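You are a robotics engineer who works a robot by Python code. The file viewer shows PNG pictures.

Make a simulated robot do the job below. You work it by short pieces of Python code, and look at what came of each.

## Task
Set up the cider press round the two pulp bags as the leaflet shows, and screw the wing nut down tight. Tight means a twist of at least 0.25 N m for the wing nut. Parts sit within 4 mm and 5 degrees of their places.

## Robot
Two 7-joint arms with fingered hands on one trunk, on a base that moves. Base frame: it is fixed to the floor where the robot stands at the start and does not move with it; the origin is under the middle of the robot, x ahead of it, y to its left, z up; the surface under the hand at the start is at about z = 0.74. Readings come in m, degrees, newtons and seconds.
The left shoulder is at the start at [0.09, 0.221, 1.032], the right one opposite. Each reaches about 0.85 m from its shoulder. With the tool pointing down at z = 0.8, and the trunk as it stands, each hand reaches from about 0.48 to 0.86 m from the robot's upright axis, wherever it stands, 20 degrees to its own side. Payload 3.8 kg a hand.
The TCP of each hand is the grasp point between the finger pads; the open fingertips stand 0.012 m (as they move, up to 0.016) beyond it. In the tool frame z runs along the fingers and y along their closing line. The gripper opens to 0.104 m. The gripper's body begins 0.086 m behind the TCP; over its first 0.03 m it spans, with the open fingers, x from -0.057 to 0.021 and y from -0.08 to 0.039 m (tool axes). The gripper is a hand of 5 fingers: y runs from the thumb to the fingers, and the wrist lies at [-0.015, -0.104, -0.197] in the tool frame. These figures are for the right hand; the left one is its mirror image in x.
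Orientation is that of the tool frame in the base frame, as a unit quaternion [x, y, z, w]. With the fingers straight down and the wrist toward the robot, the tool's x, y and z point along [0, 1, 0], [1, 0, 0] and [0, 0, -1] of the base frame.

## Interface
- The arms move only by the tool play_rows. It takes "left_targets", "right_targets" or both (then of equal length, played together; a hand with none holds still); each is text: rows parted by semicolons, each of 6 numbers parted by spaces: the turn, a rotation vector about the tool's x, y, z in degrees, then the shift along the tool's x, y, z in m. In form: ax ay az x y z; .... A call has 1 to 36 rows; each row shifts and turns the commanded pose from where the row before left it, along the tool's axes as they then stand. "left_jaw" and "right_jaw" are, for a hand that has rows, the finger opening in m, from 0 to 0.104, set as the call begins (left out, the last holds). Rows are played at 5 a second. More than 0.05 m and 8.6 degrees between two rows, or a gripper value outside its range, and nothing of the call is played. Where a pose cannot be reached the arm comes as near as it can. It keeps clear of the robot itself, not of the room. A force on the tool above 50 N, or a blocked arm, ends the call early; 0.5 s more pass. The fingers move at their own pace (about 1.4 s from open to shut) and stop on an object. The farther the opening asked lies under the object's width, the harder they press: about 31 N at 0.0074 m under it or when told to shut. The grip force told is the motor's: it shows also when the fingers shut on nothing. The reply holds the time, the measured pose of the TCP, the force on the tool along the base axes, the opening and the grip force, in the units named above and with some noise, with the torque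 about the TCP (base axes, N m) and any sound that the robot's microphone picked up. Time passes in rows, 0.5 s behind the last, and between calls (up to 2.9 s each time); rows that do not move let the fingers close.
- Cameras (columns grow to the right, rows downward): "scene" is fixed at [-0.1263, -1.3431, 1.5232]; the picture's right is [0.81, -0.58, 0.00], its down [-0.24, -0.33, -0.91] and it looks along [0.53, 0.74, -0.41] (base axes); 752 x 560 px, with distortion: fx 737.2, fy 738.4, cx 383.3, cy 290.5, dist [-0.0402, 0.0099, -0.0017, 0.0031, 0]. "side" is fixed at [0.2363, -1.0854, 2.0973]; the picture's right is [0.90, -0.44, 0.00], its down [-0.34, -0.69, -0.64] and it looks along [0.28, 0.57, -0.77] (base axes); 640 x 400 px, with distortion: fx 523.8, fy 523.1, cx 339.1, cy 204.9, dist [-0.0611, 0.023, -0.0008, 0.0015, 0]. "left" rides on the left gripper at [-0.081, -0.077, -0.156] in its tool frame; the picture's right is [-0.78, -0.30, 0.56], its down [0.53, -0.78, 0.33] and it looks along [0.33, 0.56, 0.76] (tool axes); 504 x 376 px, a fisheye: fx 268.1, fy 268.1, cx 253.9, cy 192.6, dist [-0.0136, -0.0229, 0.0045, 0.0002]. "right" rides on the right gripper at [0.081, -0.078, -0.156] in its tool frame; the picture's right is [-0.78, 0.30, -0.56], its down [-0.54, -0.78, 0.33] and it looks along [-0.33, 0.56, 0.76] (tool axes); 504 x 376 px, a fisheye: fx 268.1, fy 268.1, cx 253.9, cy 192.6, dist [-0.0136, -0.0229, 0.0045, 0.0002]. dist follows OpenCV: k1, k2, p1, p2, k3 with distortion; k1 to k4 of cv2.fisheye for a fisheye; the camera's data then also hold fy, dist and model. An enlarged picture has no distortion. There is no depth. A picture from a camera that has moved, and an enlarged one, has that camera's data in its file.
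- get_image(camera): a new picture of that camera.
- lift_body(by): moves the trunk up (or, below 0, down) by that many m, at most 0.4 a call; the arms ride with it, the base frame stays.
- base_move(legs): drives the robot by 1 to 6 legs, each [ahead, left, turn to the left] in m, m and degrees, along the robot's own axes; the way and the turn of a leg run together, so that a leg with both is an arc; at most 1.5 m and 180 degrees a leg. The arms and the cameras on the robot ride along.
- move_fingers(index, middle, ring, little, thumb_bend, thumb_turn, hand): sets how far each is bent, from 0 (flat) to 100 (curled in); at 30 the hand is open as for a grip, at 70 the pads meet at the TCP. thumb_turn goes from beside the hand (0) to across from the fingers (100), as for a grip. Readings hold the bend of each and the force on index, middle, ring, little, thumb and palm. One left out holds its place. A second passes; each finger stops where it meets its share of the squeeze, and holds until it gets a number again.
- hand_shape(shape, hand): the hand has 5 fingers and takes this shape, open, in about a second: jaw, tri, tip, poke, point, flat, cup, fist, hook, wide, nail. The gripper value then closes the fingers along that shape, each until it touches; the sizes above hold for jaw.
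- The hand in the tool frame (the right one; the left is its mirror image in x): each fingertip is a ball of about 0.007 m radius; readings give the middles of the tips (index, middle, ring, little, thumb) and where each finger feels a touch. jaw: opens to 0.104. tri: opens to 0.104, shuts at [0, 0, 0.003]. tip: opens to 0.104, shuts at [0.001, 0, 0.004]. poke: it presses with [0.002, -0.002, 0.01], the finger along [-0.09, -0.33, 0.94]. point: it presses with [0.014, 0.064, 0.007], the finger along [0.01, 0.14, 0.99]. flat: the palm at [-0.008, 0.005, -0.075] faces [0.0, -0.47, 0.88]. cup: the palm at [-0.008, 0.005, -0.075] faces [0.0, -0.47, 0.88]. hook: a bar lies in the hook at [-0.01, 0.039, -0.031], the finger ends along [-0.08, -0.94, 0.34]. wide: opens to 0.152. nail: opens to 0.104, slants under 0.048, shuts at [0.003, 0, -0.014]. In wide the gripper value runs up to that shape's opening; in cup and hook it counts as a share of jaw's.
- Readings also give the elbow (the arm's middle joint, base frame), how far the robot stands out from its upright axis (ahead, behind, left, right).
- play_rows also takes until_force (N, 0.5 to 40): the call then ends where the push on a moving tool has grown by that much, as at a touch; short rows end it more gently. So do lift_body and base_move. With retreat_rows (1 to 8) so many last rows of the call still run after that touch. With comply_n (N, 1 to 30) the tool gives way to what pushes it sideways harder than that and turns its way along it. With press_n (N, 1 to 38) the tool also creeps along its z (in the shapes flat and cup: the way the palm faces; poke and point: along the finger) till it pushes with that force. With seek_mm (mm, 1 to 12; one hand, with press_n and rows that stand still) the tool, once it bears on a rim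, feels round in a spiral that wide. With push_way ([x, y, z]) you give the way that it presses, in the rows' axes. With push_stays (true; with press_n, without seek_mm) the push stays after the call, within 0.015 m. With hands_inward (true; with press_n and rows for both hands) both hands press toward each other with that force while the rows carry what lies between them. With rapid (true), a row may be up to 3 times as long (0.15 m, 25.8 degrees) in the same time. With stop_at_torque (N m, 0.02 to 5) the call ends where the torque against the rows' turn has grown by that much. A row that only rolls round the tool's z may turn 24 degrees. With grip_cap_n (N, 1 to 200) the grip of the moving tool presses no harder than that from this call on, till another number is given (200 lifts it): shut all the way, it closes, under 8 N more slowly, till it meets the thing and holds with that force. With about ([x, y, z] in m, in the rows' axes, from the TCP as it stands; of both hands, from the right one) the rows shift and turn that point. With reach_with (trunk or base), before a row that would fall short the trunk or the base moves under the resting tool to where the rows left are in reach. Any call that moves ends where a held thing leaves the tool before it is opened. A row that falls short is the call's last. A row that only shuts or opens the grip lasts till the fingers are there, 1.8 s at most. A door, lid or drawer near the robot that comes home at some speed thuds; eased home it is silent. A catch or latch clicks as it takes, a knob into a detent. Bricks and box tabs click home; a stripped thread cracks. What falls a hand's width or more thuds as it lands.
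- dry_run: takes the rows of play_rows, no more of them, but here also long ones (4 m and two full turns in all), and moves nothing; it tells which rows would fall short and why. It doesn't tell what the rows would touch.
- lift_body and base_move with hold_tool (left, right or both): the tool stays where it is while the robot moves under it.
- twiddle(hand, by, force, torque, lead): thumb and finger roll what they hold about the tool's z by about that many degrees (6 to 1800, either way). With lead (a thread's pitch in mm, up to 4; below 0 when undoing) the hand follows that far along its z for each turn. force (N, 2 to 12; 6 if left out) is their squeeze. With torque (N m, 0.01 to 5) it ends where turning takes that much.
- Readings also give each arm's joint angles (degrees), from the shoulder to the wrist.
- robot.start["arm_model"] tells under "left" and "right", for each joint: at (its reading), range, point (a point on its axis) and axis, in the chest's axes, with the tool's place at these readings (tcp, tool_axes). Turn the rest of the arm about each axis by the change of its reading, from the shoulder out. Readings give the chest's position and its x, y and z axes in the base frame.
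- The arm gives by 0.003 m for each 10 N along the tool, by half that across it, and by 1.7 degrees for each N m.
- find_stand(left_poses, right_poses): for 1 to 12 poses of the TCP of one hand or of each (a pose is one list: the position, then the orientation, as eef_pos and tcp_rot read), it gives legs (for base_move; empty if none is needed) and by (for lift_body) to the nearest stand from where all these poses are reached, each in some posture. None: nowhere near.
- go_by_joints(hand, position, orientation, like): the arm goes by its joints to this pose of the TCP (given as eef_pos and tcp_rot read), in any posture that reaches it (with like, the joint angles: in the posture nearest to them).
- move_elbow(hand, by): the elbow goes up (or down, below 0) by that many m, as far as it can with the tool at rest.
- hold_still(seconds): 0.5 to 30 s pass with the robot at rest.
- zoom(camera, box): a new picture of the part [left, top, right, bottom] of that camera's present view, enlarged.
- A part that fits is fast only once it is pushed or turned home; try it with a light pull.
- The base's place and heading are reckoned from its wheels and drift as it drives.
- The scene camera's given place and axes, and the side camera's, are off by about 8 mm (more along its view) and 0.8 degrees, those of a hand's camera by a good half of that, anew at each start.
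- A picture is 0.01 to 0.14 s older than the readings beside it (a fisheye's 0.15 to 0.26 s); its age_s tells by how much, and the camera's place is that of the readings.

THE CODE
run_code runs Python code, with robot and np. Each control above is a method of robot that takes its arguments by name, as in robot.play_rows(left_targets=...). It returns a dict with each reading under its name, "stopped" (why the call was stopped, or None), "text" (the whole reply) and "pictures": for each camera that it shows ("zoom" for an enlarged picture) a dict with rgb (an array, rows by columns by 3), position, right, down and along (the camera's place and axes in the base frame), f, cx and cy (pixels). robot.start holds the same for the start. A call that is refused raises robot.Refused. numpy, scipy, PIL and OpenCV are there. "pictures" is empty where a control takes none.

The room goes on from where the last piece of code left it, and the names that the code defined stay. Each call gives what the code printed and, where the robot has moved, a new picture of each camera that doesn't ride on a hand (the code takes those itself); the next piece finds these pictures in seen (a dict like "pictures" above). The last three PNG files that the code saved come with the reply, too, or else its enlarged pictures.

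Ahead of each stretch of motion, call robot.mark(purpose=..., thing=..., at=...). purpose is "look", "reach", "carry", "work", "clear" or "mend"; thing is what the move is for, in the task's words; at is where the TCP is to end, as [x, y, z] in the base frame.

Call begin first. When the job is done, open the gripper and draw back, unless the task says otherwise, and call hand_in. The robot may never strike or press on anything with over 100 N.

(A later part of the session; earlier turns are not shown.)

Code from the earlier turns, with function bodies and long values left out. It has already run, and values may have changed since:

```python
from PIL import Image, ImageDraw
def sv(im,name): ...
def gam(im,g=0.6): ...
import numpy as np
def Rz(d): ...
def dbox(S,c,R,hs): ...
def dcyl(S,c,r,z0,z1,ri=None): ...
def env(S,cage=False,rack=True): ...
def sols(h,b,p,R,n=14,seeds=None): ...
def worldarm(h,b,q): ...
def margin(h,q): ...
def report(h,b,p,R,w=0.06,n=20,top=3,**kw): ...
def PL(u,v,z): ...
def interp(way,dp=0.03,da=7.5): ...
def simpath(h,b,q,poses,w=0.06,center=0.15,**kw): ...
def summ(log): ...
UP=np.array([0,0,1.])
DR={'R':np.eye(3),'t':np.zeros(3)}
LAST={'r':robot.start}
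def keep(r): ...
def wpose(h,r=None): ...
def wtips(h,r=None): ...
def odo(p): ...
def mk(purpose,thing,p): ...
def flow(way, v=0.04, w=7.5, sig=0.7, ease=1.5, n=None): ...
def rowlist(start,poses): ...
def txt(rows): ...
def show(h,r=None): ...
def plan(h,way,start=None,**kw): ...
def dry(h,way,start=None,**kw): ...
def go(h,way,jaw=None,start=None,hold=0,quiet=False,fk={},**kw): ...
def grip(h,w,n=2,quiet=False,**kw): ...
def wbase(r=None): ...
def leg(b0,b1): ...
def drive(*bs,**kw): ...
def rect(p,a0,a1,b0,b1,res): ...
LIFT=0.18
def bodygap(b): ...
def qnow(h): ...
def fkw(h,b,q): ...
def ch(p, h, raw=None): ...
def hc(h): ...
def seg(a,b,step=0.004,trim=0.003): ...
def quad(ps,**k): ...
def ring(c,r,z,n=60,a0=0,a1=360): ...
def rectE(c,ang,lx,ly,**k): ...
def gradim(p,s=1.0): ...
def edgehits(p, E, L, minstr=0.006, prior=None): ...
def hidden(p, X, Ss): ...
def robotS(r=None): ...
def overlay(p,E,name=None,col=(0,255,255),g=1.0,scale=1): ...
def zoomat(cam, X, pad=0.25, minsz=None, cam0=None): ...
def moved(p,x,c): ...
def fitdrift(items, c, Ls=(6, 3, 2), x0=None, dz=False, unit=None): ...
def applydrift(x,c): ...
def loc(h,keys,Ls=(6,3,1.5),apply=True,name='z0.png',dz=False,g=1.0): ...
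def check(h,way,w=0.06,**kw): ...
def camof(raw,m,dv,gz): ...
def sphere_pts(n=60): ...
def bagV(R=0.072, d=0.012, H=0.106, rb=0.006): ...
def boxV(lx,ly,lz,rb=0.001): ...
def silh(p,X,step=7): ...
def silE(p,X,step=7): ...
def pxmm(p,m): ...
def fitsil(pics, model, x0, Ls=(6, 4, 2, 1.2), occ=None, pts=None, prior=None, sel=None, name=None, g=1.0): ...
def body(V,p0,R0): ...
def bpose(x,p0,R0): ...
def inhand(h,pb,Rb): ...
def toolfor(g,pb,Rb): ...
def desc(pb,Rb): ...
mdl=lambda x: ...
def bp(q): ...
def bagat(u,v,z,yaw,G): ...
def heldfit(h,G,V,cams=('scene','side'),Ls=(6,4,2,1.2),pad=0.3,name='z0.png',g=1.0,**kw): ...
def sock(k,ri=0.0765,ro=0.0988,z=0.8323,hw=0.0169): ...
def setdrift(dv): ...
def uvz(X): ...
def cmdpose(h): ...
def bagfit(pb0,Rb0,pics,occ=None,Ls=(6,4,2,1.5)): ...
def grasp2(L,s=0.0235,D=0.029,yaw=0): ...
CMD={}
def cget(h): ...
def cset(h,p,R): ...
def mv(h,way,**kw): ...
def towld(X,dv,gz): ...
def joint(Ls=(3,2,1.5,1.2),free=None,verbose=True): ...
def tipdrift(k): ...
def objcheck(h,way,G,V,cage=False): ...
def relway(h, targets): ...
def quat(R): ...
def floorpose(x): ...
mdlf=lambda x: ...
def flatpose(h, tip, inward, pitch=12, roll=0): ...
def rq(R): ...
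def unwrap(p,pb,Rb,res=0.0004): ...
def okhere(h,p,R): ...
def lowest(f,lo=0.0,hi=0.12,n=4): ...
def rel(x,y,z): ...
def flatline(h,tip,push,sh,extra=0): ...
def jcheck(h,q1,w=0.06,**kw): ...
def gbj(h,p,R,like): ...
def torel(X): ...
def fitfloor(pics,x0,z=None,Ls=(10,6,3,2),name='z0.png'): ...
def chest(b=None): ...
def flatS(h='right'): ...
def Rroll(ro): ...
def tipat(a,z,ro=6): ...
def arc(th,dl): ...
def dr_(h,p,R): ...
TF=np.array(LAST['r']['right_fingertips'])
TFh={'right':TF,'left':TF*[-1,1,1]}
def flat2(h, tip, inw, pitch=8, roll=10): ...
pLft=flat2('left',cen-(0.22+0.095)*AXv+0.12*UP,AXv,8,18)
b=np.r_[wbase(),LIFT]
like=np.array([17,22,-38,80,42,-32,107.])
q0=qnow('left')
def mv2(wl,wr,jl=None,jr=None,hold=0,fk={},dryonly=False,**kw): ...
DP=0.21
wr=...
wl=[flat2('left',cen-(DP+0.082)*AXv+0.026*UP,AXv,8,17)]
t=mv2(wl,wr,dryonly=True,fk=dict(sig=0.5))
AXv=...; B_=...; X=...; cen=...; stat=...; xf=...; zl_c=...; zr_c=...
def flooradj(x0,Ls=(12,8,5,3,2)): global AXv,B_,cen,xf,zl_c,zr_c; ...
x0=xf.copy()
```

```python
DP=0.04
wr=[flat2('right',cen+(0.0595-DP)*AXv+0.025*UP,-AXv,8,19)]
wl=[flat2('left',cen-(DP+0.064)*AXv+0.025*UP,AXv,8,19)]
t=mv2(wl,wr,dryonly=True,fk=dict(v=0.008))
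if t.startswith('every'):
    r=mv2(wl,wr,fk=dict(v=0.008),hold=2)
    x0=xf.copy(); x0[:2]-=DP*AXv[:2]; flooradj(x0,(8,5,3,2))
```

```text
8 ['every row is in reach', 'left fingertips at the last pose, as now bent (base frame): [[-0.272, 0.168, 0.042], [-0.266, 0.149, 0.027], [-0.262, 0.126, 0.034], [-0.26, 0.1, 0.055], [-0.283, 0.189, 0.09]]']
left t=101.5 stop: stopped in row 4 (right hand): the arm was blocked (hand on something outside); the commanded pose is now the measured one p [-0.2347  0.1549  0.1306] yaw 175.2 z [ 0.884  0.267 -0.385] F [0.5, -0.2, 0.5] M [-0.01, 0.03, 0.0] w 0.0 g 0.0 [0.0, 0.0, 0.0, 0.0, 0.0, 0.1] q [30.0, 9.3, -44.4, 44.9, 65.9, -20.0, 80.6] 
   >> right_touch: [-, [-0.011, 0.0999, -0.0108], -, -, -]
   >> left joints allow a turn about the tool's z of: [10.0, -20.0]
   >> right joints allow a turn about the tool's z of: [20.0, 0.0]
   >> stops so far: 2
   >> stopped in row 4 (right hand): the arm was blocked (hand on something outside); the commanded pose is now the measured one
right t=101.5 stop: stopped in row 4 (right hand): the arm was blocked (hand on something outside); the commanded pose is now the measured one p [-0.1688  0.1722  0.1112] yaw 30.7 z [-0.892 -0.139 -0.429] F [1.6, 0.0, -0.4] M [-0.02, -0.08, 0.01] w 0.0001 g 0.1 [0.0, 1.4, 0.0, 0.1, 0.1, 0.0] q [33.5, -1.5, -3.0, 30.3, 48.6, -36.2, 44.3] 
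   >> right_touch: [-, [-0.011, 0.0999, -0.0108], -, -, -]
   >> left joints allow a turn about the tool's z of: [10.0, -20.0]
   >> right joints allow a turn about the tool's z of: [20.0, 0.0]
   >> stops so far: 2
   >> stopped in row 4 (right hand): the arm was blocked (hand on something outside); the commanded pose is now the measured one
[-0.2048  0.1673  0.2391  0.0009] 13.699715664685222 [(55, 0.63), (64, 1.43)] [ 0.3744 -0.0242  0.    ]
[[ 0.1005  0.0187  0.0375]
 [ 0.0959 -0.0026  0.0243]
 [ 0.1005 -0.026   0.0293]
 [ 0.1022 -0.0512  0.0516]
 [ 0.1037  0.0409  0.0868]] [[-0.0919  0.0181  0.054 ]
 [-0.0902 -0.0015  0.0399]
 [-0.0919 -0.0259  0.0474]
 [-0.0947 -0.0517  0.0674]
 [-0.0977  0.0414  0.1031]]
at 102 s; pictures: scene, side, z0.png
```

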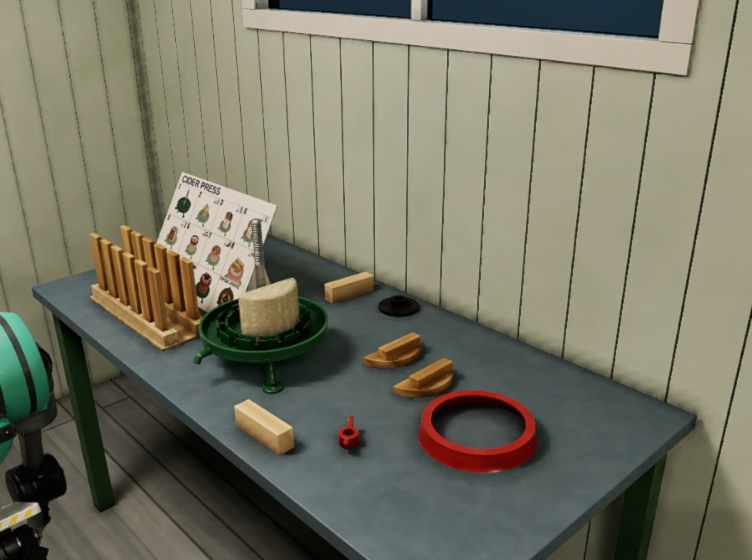

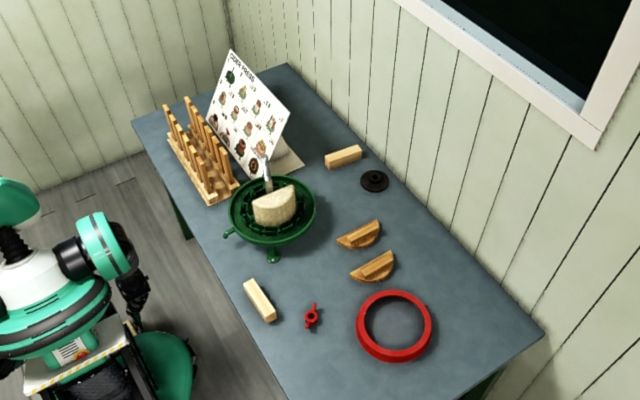

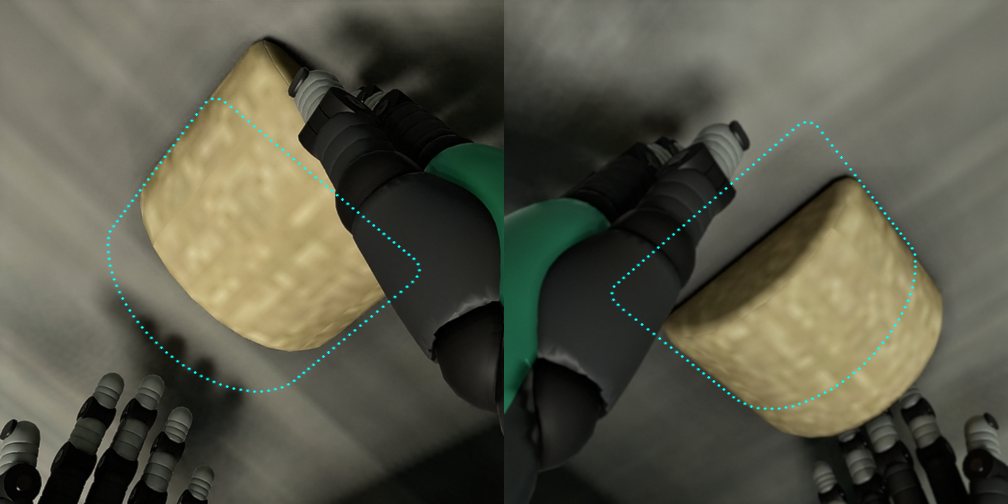

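```python
x0=xf.copy(); x0[:2]=[-0.171,0.1755]; x0[2]=0.221; flooradj(x0,(5,3,2))
print(LAST['r']['text'][-900:])
b=np.r_[wbase(),LIFT]
for h in ('right','left'): print(h,np.round([torel(p) for p in worldarm(h,b,qnow(h))[0]],3).tolist())
pR=flat2('right',cen+0.075*AXv+0.028*UP,-AXv,8,17); L_=[]
for q in sols('right',b,*pR,n=80):
    P,A=worldarm('right',b,q)
    if q[5]<0: L_.append((np.round(torel(P[3]),3),np.round(np.degrees(q)),round(margin('right',q))))
for l_ in sorted(L_,key=lambda t:-t[1][2])[:26:2]: print(l_)
sv(gam(zoomat('left',np.array([rel(0.15,-0.25,0.6),rel(0.4,-0.1,0.0),rel(0.25,-0.05,0.3)]),pad=0.3)['rgb'],0.6),'z1.png'); sv(gam(hc('left')['rgb'],0.7),'l0.png')
```

```text
[-0.1718  0.1754  0.2106  0.    ] 12.067083351826895 [(60, 0.41), (121, 0.85)] [ 0.3782 -0.0581  0.    ]
[[ 0.0659  0.0206  0.0375]
 [ 0.0619 -0.0008  0.0243]
 [ 0.0672 -0.0241  0.0293]
 [ 0.0696 -0.0492  0.0516]
 [ 0.0684  0.0429  0.0868]] [[-0.1264  0.0145  0.054 ]
 [-0.1241 -0.005   0.0399]
 [-0.1251 -0.0295  0.0474]
 [-0.1272 -0.0553  0.0674]
 [-0.1329  0.0376  0.1031]]
.0, 70.0, 0.0]
right_finger forces: [0.0, 1.4, 0.0, 0.1, 0.1, 0.0]
right_fingertips: [[0.0116, 0.0966, -0.0246], [-0.0115, 0.1035, -0.0164], [-0.0338, 0.098, -0.0245], [-0.0553, 0.0755, -0.0375], [0.0411, 0.0571, -0.0469]]
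right_touch: [-, [-0.011, 0.0999, -0.0108], -, -, -]
right_joint angles: [33.5, -1.5, -3.0, 30.3, 48.6, -36.2, 44.3]
right_elbow: [0.0085, 0.0042, 0.5811]
left joints allow a turn about the tool's z of: [10.0, -20.0]
right joints allow a turn about the tool's z of: [20.0, 0.0]
trunk travel left (down, up): [0.0, 0.456]
robot x, y, heading: [-0.1789, -0.2128, 96.8]
stands out: [0.441, 0.367, 0.325, 0.354]
chest position: [-0.1916, -0.0981, 0.89]
chest axes: [[-0.103, 0.8523, -0.5128], [-0.9928, -0.12, 0.0], [-0.0616, 0.5091, 0.8585]]
stops so far: 2
stopped in row 4 (right hand): the arm was blocked (hand on something outside); the commanded pose is now the measured one
right [[0.149, -0.152, 0.868], [0.149, -0.221, 0.868], [0.153, -0.219, 0.781], [0.192, -0.212, 0.578], [0.225, -0.208, 0.474], [0.346, -0.197, 0.287], [0.351, -0.171, 0.239]]
left [[0.148, 0.152, 0.868], [0.148, 0.221, 0.868], [0.147, 0.235, 0.781], [0.165, 0.248, 0.576], [0.202, 0.226, 0.475], [0.312, 0.143, 0.3], [0.322, 0.116, 0.253]]
(array([ 0.284, -0.184,  0.61 ]), array([ 63., -11., 143.,  31., -55., -39.,  -2.]), 4)
(array([ 0.197, -0.195,  0.58 ]), array([ 35.,  -7.,  24.,  31.,  31., -44.,  35.]), 16)
(array([ 0.194, -0.202,  0.579]), array([ 34.,  -6.,  17.,  31.,  36., -43.,  37.]), 17)
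(array([ 0.192, -0.219,  0.578]), array([ 33.,  -0.,  -1.,  31.,  50., -40.,  43.]), 23)
(array([ 0.199, -0.246,  0.58 ]), array([ 36.,   8., -29.,  31.,  75., -34.,  48.]), 29)
(array([ 0.2  , -0.248,  0.58 ]), array([ 36.,   8., -31.,  31.,  76., -33.,  48.]), 29)
(array([ 0.206, -0.255,  0.582]), array([ 38.,  10., -41.,  31.,  85., -31.,  49.]), 29)
(array([ 0.253, -0.272,  0.599]), array([  53.,   16., -101.,   31.,  159.,  -18.,   31.]), 5)
(array([ 0.255, -0.272,  0.599]), array([  54.,   16., -103.,   31.,  162.,  -18.,   29.]), 2)
(array([ 0.274, -0.262,  0.606]), array([  60.,   13., -127.,   31., -156.,  -19.,   10.]), 8)
(array([ 0.286, -0.25 ,  0.61 ]), array([  63.,    9., -145.,   31., -129.,  -21.,   -0.]), 2)
(array([ 0.286, -0.25 ,  0.61 ]), array([  63.,    9., -145.,   31., -129.,  -21.,   -0.]), 2)
at 102 s; pictures: z0.png, z1.png, l0.png
```

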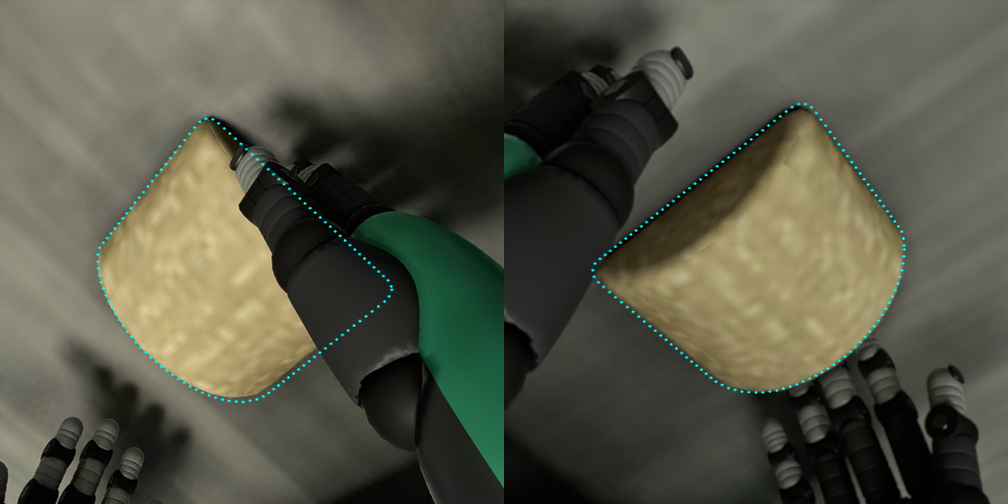

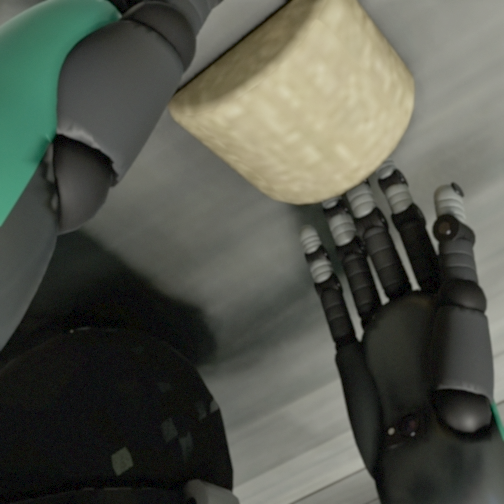

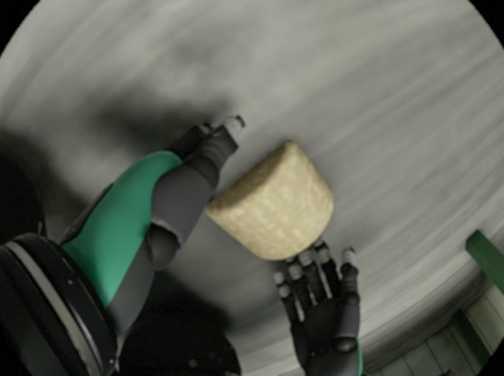

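```python
r=gbj('right',*pR,[39,11,-50,31,93,-30,49]); print(np.round(torel(DR['R']@np.array(r['right_elbow'])+DR['t']),3))
DP=0.048
wr=[flat2('right',cen+(0.0595-DP)*AXv+0.026*UP,-AXv,8,17)]
wl=[flat2('left',cen-(DP+0.064)*AXv+0.026*UP,AXv,8,17)]
t=mv2(wl,wr,dryonly=True,fk=dict(v=0.008))
if t.startswith('every'):
    r=mv2(wl,wr,fk=dict(v=0.008),hold=2)
    for h in ('left','right'): print(np.round(torel(DR['R']@np.array(r[h+'_elbow'])+DR['t']),3))
    x0=xf.copy(); x0[:2]=(wtips('right')[1]-0.06*AXv)[:2]; flooradj(x0,(8,5,3,2))
```

```text
right t=103.1 stop: None p [-0.1569  0.1766  0.1189] yaw 30.7 z [-0.91  -0.138 -0.391] F [0.2, 0.5, 0.8] M [0.05, 0.02, 0.03] w 0.0001 g 0.1 [0.1, 0.0, 0.0, 0.0, 0.0, 0.0] q [38.0, 11.2, -44.0, 31.5, 88.5, -29.6, 48.9] 
   >> stops so far: 2
[ 0.204 -0.259  0.582]
10 ['every row is in reach', 'left fingertips at the last pose, as now bent (base frame): [[-0.281, 0.167, 0.043], [-0.276, 0.148, 0.029], [-0.272, 0.125, 0.036], [-0.269, 0.099, 0.056], [-0.29, 0.189, 0.091]]']
left t=106.0 stop: None p [-0.2229  0.162   0.1168] yaw 174.0 z [ 0.886  0.244 -0.395] F [0.0, 0.0, 0.2] M [0.0, 0.0, 0.01] w 0.0 g 0.1 [0.0, 0.0, 0.0, 0.0, 0.1, 0.1] q [34.5, 3.4, -43.0, 33.1, 74.0, -19.3, 68.1] 
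   >> left_mean force: [-0.07, -0.33, -0.29]
   >> right_mean force: [2.69, 0.22, 0.31]
   >> right_touch: [[0.0119, 0.0939, -0.0195], [-0.0108, 0.1044, -0.0151], -, -, -]
   >> left joints allow a turn about the tool's z of: [0.0, -20.0]
   >> right joints allow a turn about the tool's z of: [10.0, -10.0]
   >> stops so far: 2
right t=106.0 stop: None p [-0.2158  0.1629  0.1152] yaw 29.6 z [-0.908 -0.134 -0.397] F [1.4, -0.1, 0.1] M [0.0, -0.19, -0.07] w 0.096 g 0.0 [1.4, 0.9, 0.1, 0.1, 0.0, 0.0] q [39.4, 4.1, -46.3, 27.2, 83.4, -25.1, 54.5] 
   >> left_mean force: [-0.07, -0.33, -0.29]
   >> right_mean force: [2.69, 0.22, 0.31]
   >> right_touch: [[0.0119, 0.0939, -0.0195], [-0.0108, 0.1044, -0.0151], -, -, -]
   >> left joints allow a turn about the tool's z of: [0.0, -20.0]
   >> right joints allow a turn about the tool's z of: [10.0, -10.0]
   >> stops so far: 2
[0.188 0.221 0.576]
[ 0.217 -0.222  0.582]
[-0.2166  0.1656  0.1632  0.0004] 9.352807604839308 [(63, 0.58), (78, 0.73)] [ 0.3741 -0.0123  0.    ]
[[ 0.0611  0.0227  0.0398]
 [ 0.062   0.0013  0.0248]
 [ 0.0645 -0.0212  0.0307]
 [ 0.0671 -0.0471  0.0539]
 [ 0.0642  0.0454  0.0878]] [[-0.0686  0.0175  0.0409]
 [-0.066  -0.0019  0.0267]
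 [-0.0664 -0.0264  0.0342]
 [-0.0677 -0.0523  0.0542]
 [-0.075   0.0405  0.0901]]
at 106 s; pictures: scene, side, z0.png
```

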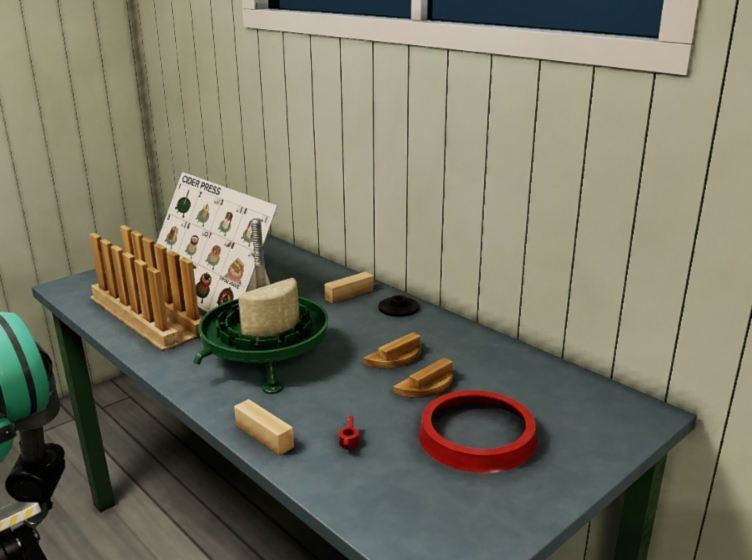

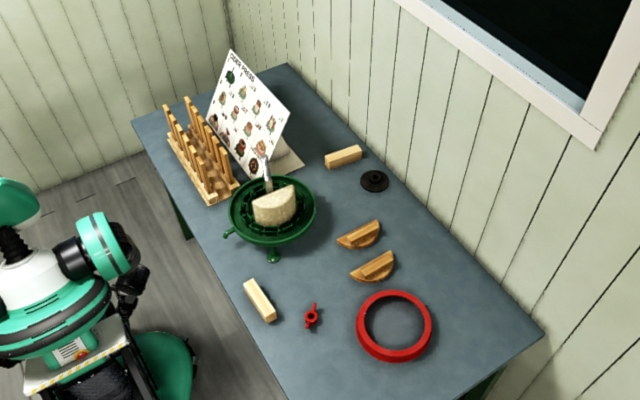

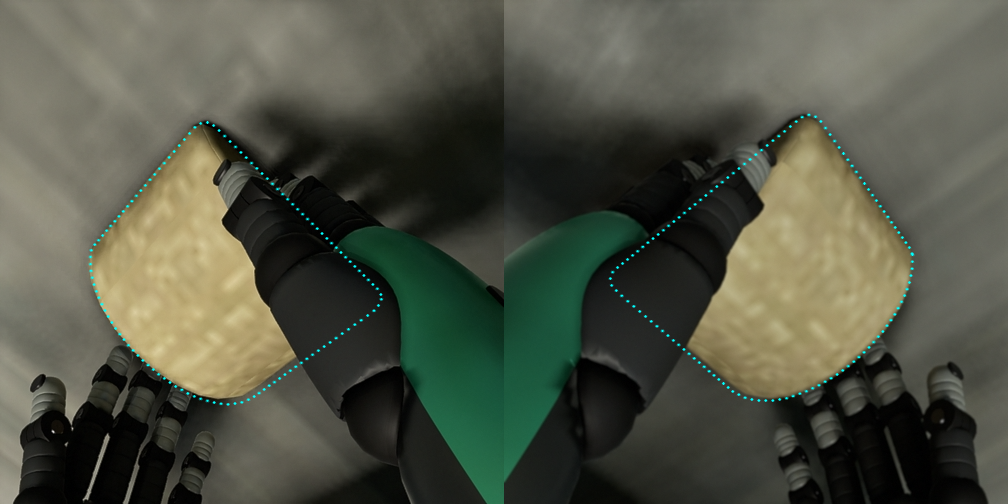

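```python
AXs=Rz(11.0)[:,0]
def shift2(dl,dr,**kw):
    (pl_,Rl_),(pr_,Rr_)=cget('left'),cget('right'); return mv2([(pl_+dl,Rl_)],[(pr_+dr,Rr_)],**kw)
r=shift2(0.013*AXs,-0.005*AXs,fk=dict(v=0.005,ease=1),hold=3)
print(np.round(np.array(r['right_fingertips'])-TF,4).tolist(),np.round(np.array(r['left_fingertips'])-TFh['left'],4).tolist())
for h in ('left','right'): print(np.round(torel(DR['R']@np.array(r[h+'_elbow'])+DR['t']),3),wpose(h)[0]-cget(h)[0])
flooradj(xf,(5,3,2))
```

```text
left t=107.9 stop: None p [-0.2133  0.1645  0.1144] yaw 174.7 z [ 0.879  0.242 -0.41 ] F [-4.8, -1.7, 0.8] M [-0.13, 0.48, -0.05] w 0.0 g 0.1 [1.1, 2.1, 2.1, 0.0, 0.0, 0.0] q [36.0, 1.1, -43.6, 29.7, 72.3, -18.0, 69.6] 
   >> left_mean force: [-4.89, -1.36, 2.64]
   >> left_touch: [[-0.011, 0.0938, -0.0195], [0.011, 0.1051, -0.0147], [0.0332, 0.0956, -0.019], -, -]
   >> right_mean force: [5.73, 0.87, -0.33]
   >> right_touch: [[0.0119, 0.0956, -0.0217], [-0.0113, 0.1051, -0.0165], [-0.0329, 0.0957, -0.0185], -, -]
   >> left joints allow a turn about the tool's z of: [0.0, -20.0]
   >> right joints allow a turn about the tool's z of: [10.0, -10.0]
   >> stops so far: 2
right t=107.9 stop: None p [-0.2183  0.164   0.1147] yaw 29.0 z [-0.903 -0.134 -0.409] F [5.9, 1.1, -0.1] M [0.02, -0.57, -0.1] w 0.096 g 0.1 [2.8, 3.0, 1.0, 0.0, 0.0, 0.0] q [39.7, 3.5, -46.9, 26.6, 82.3, -24.4, 56.0] 
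   >> left_mean force: [-4.89, -1.36, 2.64]
   >> left_touch: [[-0.011, 0.0938, -0.0195], [0.011, 0.1051, -0.0147], [0.0332, 0.0956, -0.019], -, -]
   >> right_mean force: [5.73, 0.87, -0.33]
   >> right_touch: [[0.0119, 0.0956, -0.0217], [-0.0113, 0.1051, -0.0165], [-0.0329, 0.0957, -0.0185], -, -]
   >> left joints allow a turn about the tool's z of: [0.0, -20.0]
   >> right joints allow a turn about the tool's z of: [10.0, -10.0]
   >> stops so far: 2
[[-0.0001, 0.0001, -0.0021], [-0.0004, 0.0005, -0.0014], [-0.0005, 0.0008, 0.0002], [0.0, 0.0, 0.0], [0.0, 0.0, 0.0]] [[0.0, 0.0003, -0.0011], [0.0004, 0.0002, -0.0014], [-0.0008, 0.0014, -0.0013], [0.0, 0.0004, 0.0017], [-0.0007, -0.0005, -0.0008]]
[0.197 0.208 0.58 ] [-0.0036 -0.0007 -0.0023]
[ 0.214 -0.218  0.581] [ 0.0053  0.0014 -0.002 ]
[-0.2168  0.1666  0.1915 -0.0005] 10.972140526929683 [(65, 0.38), (74, 1.18)] [ 0.3751 -0.0123  0.    ]
[[ 0.0611  0.0214  0.0398]
 [ 0.0609  0.0001  0.0251]
 [ 0.0602 -0.0238  0.0317]
 [ 0.0642 -0.0484  0.0543]
 [ 0.0635  0.0443  0.088 ]] [[-0.06    0.0191  0.039 ]
 [-0.0599 -0.0024  0.0252]
 [-0.0601 -0.025   0.0317]
 [-0.0603 -0.0508  0.0529]
 [-0.0644  0.0422  0.0888]]
at 108 s; pictures: scene, side, z0.png
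```

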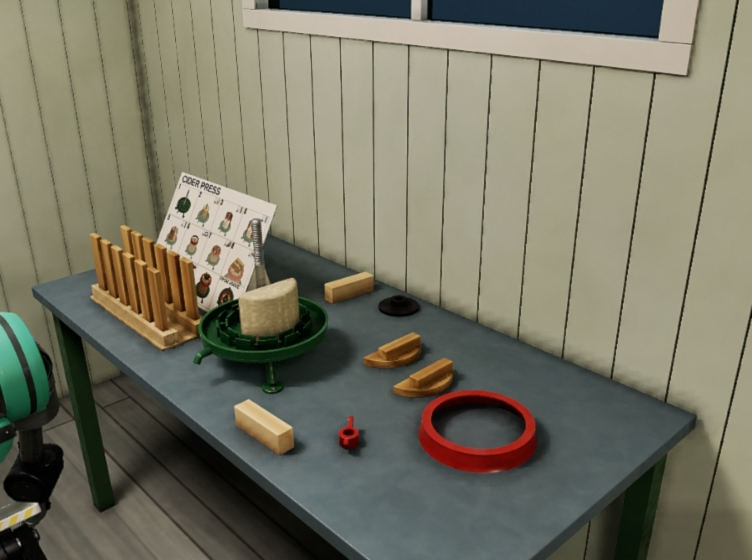

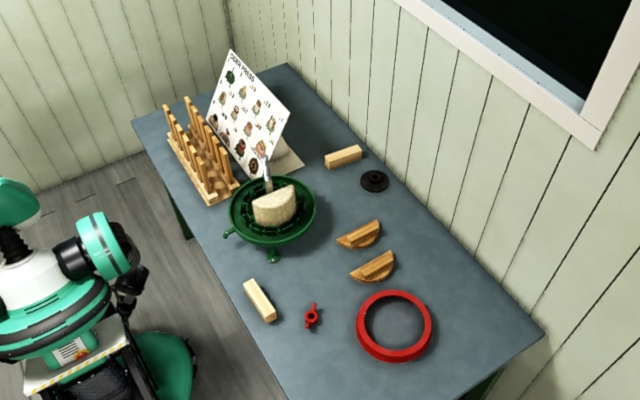

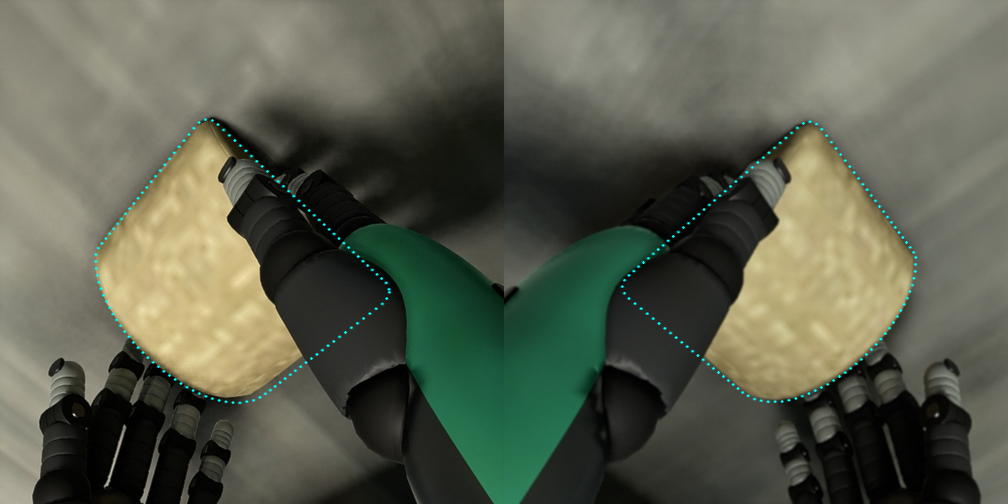

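```python
def about_(X): p,R=wpose('right'); return [round(float(v),4) for v in R.T@(np.array(X)-p)]
p0={h:wpose(h)[0] for h in ('left','right')}
z5=txt([np.zeros(6)]*5)
r=keep(robot.play_rows(left_targets=z5,right_targets=z5,press_n=12,hands_inward=True,about=about_(cen+0.027*UP))); CMD['left']=CMD['right']=None
show('left'); show('right')
for h in ('left','right'): print((wpose(h)[0]-p0[h])@B_,(cget(h)[0]-wpose(h)[0])@B_,np.round(torel(DR['R']@np.array(r[h+'_elbow'])+DR['t']),3))
flooradj(xf,(5,3,2))
```

```text
left t=109.4 stop: None p [-0.2049  0.1655  0.1155] yaw 174.5 z [ 0.881  0.243 -0.405] F [-3.3, -0.8, 0.6] M [-0.05, 0.33, 0.0] w 0.0 g 0.1 [0.6, 2.3, 1.1, 0.0, 0.1, 0.0] q [36.5, -0.5, -42.9, 27.9, 73.2, -17.7, 67.8] 
   >> left_mean force: [-3.59, -0.79, -0.6]
   >> left_touch: [[-0.0117, 0.0941, -0.0192], [0.0108, 0.1041, -0.0153], [0.0332, 0.0952, -0.0193], -, -]
   >> right_mean force: [1.54, 0.21, -0.75]
   >> left joints allow a turn about the tool's z of: [0.0, -20.0]
   >> right joints allow a turn about the tool's z of: [10.0, -10.0]
   >> stops so far: 2
right t=109.4 stop: None p [-0.2015  0.1673  0.1178] yaw 30.1 z [-0.909 -0.137 -0.393] F [0.6, 1.0, 0.5] M [-0.02, -0.01, 0.01] w 0.096 g 0.0 [0.0, 0.0, 0.0, 0.0, 0.0, 0.1] q [38.6, 6.3, -45.2, 29.4, 83.7, -26.7, 53.6] 
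   >> left_mean force: [-3.59, -0.79, -0.6]
   >> left_touch: [[-0.0117, 0.0941, -0.0192], [0.0108, 0.1041, -0.0153], [0.0332, 0.0952, -0.0193], -, -]
   >> right_mean force: [1.54, 0.21, -0.75]
   >> left joints allow a turn about the tool's z of: [0.0, -20.0]
   >> right joints allow a turn about the tool's z of: [10.0, -10.0]
   >> stops so far: 2
[ 0.0084 -0.0006  0.0011] [0.0041 0.0003 0.0015] [0.201 0.198 0.576]
[ 0.0171 -0.      0.0031] [ 0.0004 -0.0009 -0.0008] [ 0.211 -0.233  0.58 ]
[-0.2081  0.1659  0.2161  0.0012] 12.382938069153665 [(57, 1.15), (63, 0.6)] [ 0.3734 -0.021   0.    ]
[[ 0.0667  0.0221  0.0417]
 [ 0.0635  0.0021  0.0283]
 [ 0.0676 -0.0216  0.0346]
 [ 0.0708 -0.0475  0.0562]
 [ 0.0727  0.045   0.0901]] [[-0.0591  0.0223  0.0398]
 [-0.0587  0.0006  0.0264]
 [-0.0586 -0.0217  0.0329]
 [-0.0612 -0.0475  0.0537]
 [-0.0632  0.0455  0.0895]]
at 109 s; pictures: scene, side, z0.png
```

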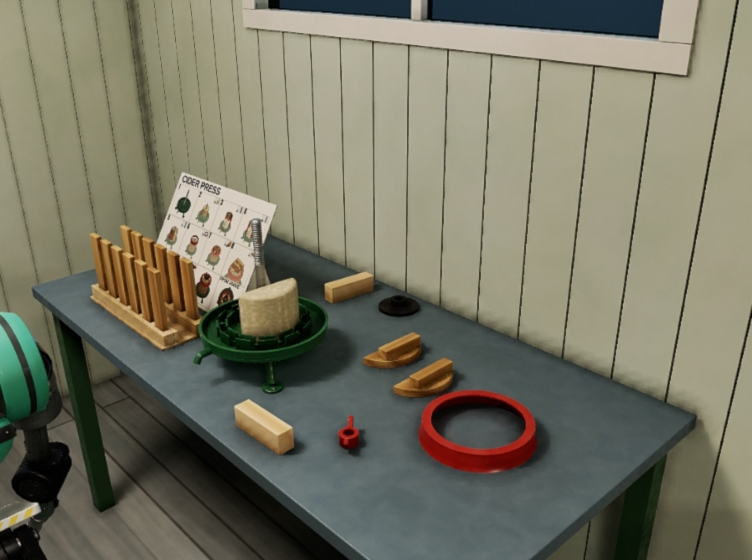

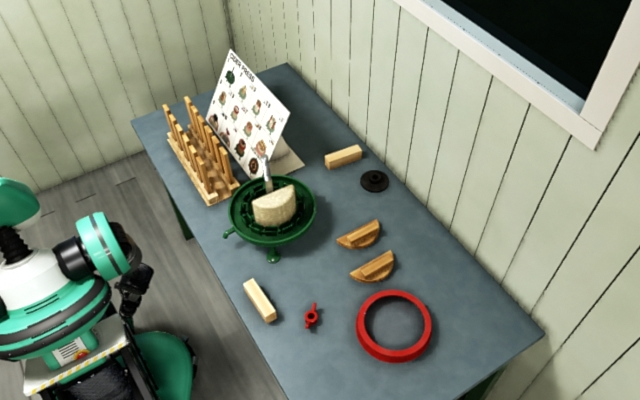

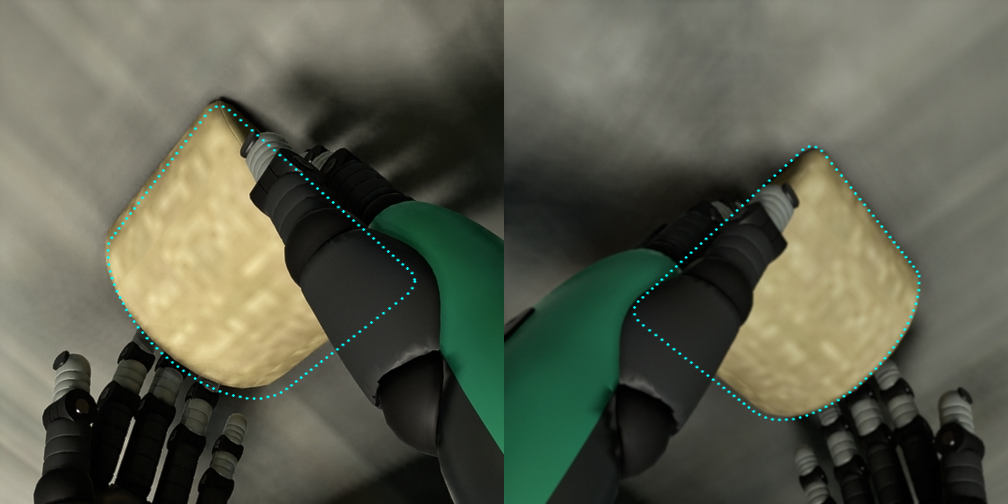

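```python
def tipc(h): p,R=cget(h); return p+R@TFh[h][1]
AXs=Rz(12.0)[:,0]; mid=cen-0.019*AXs; SQ=0.016
def sqposes(mid,ax,z,sq,pitch=8,roll=20): return flat2('left',mid-(0.06-sq)*ax+z*UP,ax,pitch,roll),flat2('right',mid+(0.06-sq)*ax+z*UP,-ax,pitch,roll)
a1=sqposes(mid,AXs,0.027,0.003,roll=18); a2=sqposes(mid,AXs,0.029,SQ,roll=20)
t=mv2([a1[0],a2[0]],[a1[1],a2[1]],dryonly=True,fk=dict(v=0.006,sig=0.3))
if t.startswith('every'):
    r=mv2([a1[0],a2[0]],[a1[1],a2[1]],fk=dict(v=0.006,sig=0.3),hold=2)
    for h in ('left','right'): print((cget(h)[0]-wpose(h)[0])@B_,np.round(torel(DR['R']@np.array(r[h+'_elbow'])+DR['t']),3))
    x0=xf.copy(); x0[:2]=((wtips('right')[1]+wtips('left')[1])/2)[:2]; flooradj(x0,(6,3,2))
```

```text
8 ['every row is in reach', 'left fingertips at the last pose, as now bent (base frame): [[-0.271, 0.168, 0.045], [-0.265, 0.147, 0.031], [-0.261, 0.125, 0.038], [-0.26, 0.099, 0.059], [-0.282, 0.189, 0.093]]']
left t=112.0 stop: None p [-0.2199  0.1616  0.1188] yaw 173.7 z [ 0.895  0.24  -0.376] F [-8.5, -3.3, 4.2] M [-0.37, 0.89, 0.1] w 0.0 g 0.1 [2.7, 3.2, 2.8, 0.1, 0.0, 0.0] q [34.7, 2.3, -40.4, 31.1, 77.7, -20.5, 62.0] 
   >> left_mean force: [-7.37, -2.95, 3.83]
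   >> left_touch: [[-0.0121, 0.0953, -0.0196], [0.0117, 0.1057, -0.0157], [0.0327, 0.0975, -0.0201], -, -]
   >> right_mean force: [14.14, 2.26, 4.03]
   >> right_touch: [[0.0124, 0.0957, -0.0234], [-0.0105, 0.1069, -0.0178], [-0.0331, 0.0969, -0.0222], -, -]
   >> left joints allow a turn about the tool's z of: [0.0, -20.0]
   >> right joints allow a turn about the tool's z of: [10.0, -10.0]
   >> stops so far: 2
right t=112.0 stop: None p [-0.227   0.1604  0.1139] yaw 30.0 z [-0.91  -0.138 -0.392] F [13.7, 1.7, 4.3] M [0.28, -1.51, -0.2] w 0.0 g 0.1 [6.5, 6.8, 0.8, 0.0, 0.1, 0.1] q [40.5, 1.2, -44.0, 23.0, 84.3, -25.1, 50.6] 
   >> left_mean force: [-7.37, -2.95, 3.83]
   >> left_touch: [[-0.0121, 0.0953, -0.0196], [0.0117, 0.1057, -0.0157], [0.0327, 0.0975, -0.0201], -, -]
   >> right_mean force: [14.14, 2.26, 4.03]
   >> right_touch: [[0.0124, 0.0957, -0.0234], [-0.0105, 0.1069, -0.0178], [-0.0331, 0.0969, -0.0222], -, -]
   >> left joints allow a turn about the tool's z of: [0.0, -20.0]
   >> right joints allow a turn about the tool's z of: [10.0, -10.0]
   >> stops so far: 2
[ 0.0045 -0.0004  0.0039] [0.192 0.212 0.577]
[-0.0104 -0.0006  0.0088] [ 0.221 -0.206  0.581]
[-0.2244  0.1629  0.25    0.0003] 14.326241334164592 [(61, 0.65), (70, 0.51)] [ 0.3725 -0.0043  0.    ]
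[[ 0.0609  0.019   0.0373]
 [ 0.0599 -0.0028  0.0228]
 [ 0.0601 -0.0255  0.0307]
 [ 0.0593 -0.0515  0.0522]
 [ 0.0643  0.041   0.0861]] [[-0.0546  0.0227  0.041 ]
 [-0.0566  0.001   0.0273]
 [-0.0576 -0.0218  0.0333]
 [-0.0598 -0.0469  0.0552]
 [-0.0595  0.0464  0.0904]]
at 112 s; pictures: scene, side, z0.png
```

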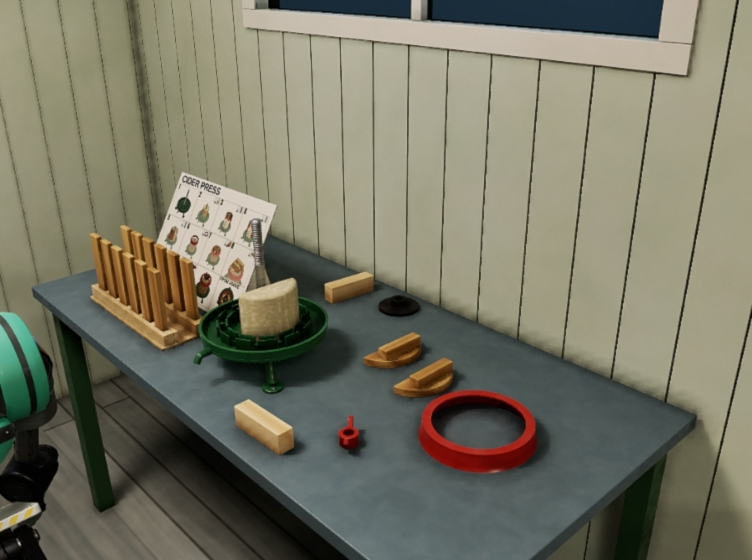

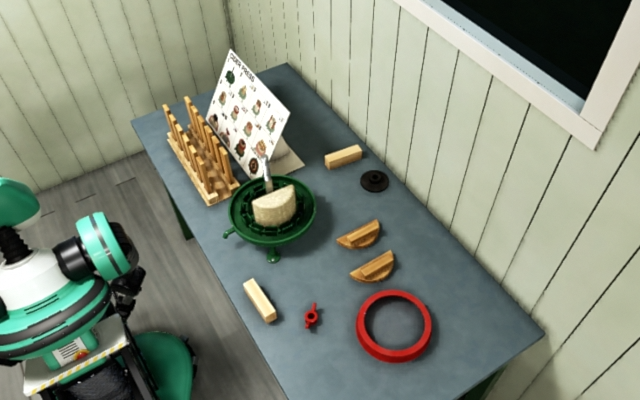

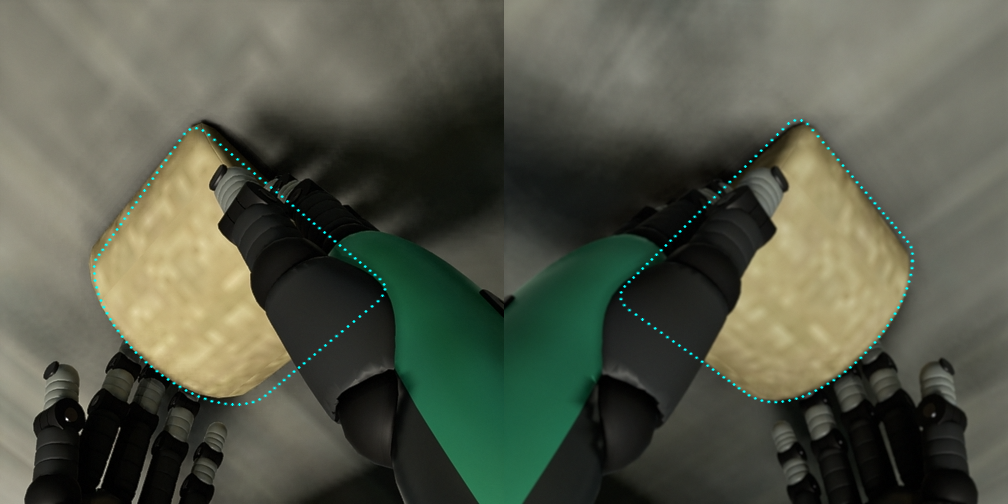

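```python
import inspect,time
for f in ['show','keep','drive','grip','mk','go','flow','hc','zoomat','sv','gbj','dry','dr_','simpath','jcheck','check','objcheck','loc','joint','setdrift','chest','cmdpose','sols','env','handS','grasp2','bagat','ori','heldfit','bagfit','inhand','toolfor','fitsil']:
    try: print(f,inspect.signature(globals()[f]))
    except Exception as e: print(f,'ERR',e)
print(wbase(), wpose('left'), wpose('right'))
pl_=hc('left'); pr_=hc('right')
print(type(pl_))
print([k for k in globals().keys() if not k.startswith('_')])
```

```text
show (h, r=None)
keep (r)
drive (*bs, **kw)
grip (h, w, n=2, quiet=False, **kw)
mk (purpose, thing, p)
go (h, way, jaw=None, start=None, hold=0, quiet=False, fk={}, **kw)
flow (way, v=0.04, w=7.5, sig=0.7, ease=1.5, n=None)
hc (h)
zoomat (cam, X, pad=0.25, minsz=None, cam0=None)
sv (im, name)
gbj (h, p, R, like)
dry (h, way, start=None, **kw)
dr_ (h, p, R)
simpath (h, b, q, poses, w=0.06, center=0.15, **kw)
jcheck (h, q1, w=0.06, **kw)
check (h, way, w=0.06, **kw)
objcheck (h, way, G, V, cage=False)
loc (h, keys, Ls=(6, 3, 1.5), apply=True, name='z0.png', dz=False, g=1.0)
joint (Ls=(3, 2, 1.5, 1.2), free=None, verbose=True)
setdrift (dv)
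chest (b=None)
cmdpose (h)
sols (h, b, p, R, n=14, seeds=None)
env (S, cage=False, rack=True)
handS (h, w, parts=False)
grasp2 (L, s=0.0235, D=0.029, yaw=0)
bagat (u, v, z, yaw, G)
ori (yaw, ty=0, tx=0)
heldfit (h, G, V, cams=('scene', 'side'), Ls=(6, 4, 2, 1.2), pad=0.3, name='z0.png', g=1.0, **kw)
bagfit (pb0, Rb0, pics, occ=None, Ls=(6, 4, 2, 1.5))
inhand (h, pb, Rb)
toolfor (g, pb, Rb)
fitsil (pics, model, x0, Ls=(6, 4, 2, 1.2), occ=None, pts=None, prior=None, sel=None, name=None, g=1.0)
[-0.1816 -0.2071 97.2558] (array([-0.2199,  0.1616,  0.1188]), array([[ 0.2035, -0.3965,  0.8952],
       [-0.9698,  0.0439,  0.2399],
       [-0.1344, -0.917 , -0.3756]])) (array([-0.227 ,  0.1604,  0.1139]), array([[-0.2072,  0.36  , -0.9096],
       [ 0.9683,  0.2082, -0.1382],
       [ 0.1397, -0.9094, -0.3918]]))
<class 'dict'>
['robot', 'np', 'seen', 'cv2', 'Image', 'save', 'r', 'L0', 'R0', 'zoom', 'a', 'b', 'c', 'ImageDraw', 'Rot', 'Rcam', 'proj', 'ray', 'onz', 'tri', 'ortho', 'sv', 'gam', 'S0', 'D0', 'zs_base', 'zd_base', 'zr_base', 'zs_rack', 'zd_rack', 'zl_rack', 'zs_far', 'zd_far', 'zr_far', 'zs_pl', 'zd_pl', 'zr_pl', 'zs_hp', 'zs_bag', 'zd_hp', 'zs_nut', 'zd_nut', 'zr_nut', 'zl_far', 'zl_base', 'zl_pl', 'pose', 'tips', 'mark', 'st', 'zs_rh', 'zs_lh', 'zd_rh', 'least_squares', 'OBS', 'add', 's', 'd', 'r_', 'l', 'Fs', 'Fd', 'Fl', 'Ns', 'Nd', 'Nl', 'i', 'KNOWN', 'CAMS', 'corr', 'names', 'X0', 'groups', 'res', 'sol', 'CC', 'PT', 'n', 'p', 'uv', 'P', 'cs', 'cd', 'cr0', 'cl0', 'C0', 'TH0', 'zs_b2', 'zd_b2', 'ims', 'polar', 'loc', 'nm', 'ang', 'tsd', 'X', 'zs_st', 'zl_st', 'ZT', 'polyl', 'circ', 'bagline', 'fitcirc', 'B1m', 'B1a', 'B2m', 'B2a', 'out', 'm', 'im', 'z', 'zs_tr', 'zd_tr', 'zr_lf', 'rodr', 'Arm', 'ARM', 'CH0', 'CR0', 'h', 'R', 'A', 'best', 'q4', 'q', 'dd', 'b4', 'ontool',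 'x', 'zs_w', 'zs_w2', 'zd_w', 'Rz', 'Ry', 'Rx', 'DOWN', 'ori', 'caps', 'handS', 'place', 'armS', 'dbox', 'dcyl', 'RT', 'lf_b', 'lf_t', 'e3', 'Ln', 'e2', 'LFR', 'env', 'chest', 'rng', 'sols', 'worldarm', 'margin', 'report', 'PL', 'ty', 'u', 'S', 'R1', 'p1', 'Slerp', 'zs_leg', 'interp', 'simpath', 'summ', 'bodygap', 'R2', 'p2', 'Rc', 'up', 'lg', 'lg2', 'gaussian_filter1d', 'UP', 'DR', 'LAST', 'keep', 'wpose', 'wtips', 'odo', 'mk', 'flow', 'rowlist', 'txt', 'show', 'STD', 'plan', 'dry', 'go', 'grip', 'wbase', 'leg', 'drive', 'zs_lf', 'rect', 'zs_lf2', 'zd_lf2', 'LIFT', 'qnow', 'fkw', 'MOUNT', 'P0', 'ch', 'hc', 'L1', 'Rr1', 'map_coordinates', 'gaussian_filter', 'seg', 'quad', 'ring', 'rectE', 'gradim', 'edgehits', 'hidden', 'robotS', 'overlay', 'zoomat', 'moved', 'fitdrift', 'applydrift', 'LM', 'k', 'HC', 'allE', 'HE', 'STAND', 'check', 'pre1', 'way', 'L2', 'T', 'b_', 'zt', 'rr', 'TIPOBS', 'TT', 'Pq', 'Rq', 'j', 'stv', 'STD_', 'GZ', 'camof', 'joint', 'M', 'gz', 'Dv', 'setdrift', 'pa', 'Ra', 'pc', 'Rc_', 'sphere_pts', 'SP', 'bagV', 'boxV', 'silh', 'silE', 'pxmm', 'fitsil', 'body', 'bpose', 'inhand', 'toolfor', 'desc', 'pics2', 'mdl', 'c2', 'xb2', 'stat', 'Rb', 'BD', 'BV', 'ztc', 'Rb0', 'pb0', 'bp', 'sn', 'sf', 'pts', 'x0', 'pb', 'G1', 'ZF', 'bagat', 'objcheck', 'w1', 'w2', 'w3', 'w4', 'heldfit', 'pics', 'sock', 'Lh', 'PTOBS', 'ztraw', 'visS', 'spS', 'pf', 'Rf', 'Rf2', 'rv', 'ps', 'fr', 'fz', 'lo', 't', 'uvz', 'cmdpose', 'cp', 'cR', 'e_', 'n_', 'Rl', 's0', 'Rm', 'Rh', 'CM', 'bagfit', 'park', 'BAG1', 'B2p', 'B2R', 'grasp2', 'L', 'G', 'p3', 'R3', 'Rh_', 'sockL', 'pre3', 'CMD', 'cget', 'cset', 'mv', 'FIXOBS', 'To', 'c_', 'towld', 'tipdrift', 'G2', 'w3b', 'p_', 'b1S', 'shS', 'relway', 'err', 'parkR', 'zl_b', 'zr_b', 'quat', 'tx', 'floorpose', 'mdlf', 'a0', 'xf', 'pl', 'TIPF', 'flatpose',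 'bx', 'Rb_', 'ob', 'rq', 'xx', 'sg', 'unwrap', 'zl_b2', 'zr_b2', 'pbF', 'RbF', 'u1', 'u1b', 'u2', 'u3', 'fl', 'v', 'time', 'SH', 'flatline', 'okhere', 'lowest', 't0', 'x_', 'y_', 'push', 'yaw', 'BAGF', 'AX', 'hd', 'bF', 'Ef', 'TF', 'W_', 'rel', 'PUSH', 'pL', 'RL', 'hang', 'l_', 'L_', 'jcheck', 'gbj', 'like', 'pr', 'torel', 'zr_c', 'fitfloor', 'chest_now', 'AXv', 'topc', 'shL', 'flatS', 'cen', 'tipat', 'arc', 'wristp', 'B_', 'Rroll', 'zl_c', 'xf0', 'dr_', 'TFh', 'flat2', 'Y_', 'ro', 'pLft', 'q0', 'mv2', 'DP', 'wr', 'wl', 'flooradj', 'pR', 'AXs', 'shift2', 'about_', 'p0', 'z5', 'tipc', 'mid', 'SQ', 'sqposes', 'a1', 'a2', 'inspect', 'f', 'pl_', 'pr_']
at 112 s; pictures: none, as the robot has not moved
```

```python
im=np.hstack([pl_['rgb'],pr_['rgb']])
Image.fromarray(im).resize((im.shape[1]*3//2,im.shape[0]*3//2)).save('z0.png')
s_=robot.get_image(camera='scene')['pictures']['scene']; d_=robot.get_image(camera='side')['pictures']['side']
Image.fromarray(s_['rgb']).save('z1.png'); Image.fromarray(d_['rgb']).save('z2.png')
print(LAST.keys() if isinstance(LAST,dict) else LAST)
print(LAST['r']['text'] if 'r' in LAST else '')
```

```text
dict_keys(['r'])
time_s: 112.0
left_eef_pos: [-0.2141, 0.1564, 0.1205]
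left_tcp_rot: [0.618, -0.554, 0.309, -0.465]
left_contact_force: [-8.5, -3.3, 4.2]
left_mean force: [-7.37, -2.95, 3.83]
left_moment: [-0.37, 0.89, 0.1]
left_gripper_width: 0.0
left_grip_force: 0.1
left_shape: flat
left_bend: [0.0, 0.0, 0.0, 0.0, 32.0, 0.0]
left_finger forces: [2.7, 3.2, 2.8, 0.1, 0.0, 0.0]
left_fingertips: [[-0.0119, 0.0968, -0.0249], [0.0115, 0.107, -0.0218], [0.0333, 0.0987, -0.0253], [0.0553, 0.0759, -0.0358], [-0.0418, 0.0566, -0.0477]]
left_touch: [[-0.0121, 0.0953, -0.0196], [0.0117, 0.1057, -0.0157], [0.0327, 0.0975, -0.0201], -, -]
left_joint angles: [34.7, 2.3, -40.4, 31.1, 77.7, -20.5, 62.0]
left_elbow: [-0.412, -0.0462, 0.5797]
right_eef_pos: [-0.2212, 0.1552, 0.1156]
right_tcp_rot: [0.497, 0.67, -0.389, -0.392]
right_contact_force: [13.7, 1.7, 4.3]
right_mean force: [14.14, 2.26, 4.03]
right_moment: [0.28, -1.51, -0.2]
right_gripper_width: 0.0
right_grip_force: 0.1
right_shape: flat
right_bend: [0.0, 0.0, 0.0, 0.0, 70.0, 0.0]
right_finger forces: [6.5, 6.8, 0.8, 0.0, 0.1, 0.1]
right_fingertips: [[0.0124, 0.0976, -0.0267], [-0.0112, 0.108, -0.0221], [-0.0326, 0.0983, -0.0274], [-0.0553, 0.0755, -0.0375], [0.0411, 0.0571, -0.0469]]
right_touch: [[0.0124, 0.0957, -0.0234], [-0.0105, 0.1069, -0.0178], [-0.0331, 0.0969, -0.0222], -, -]
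right_joint angles: [40.5, 1.2, -44.0, 23.0, 84.3, -25.1, 50.6]
right_elbow: [0.0002, 0.032, 0.5827]
left joints allow a turn about the tool's z of: [0.0, -20.0]
right joints allow a turn about the tool's z of: [10.0, -10.0]
trunk travel left (down, up): [0.0, 0.456]
robot x, y, heading: [-0.1789, -0.2128, 96.8]
stands out: [0.436, 0.367, 0.314, 0.354]
chest position: [-0.1916, -0.0987, 0.8903]
chest axes: [[-0.103, 0.8528, -0.512], [-0.9928, -0.12, -0.0001], [-0.0615, 0.5083, 0.859]]
stops so far: 2
at 112 s; pictures: z0.png, z1.png, z2.png
```

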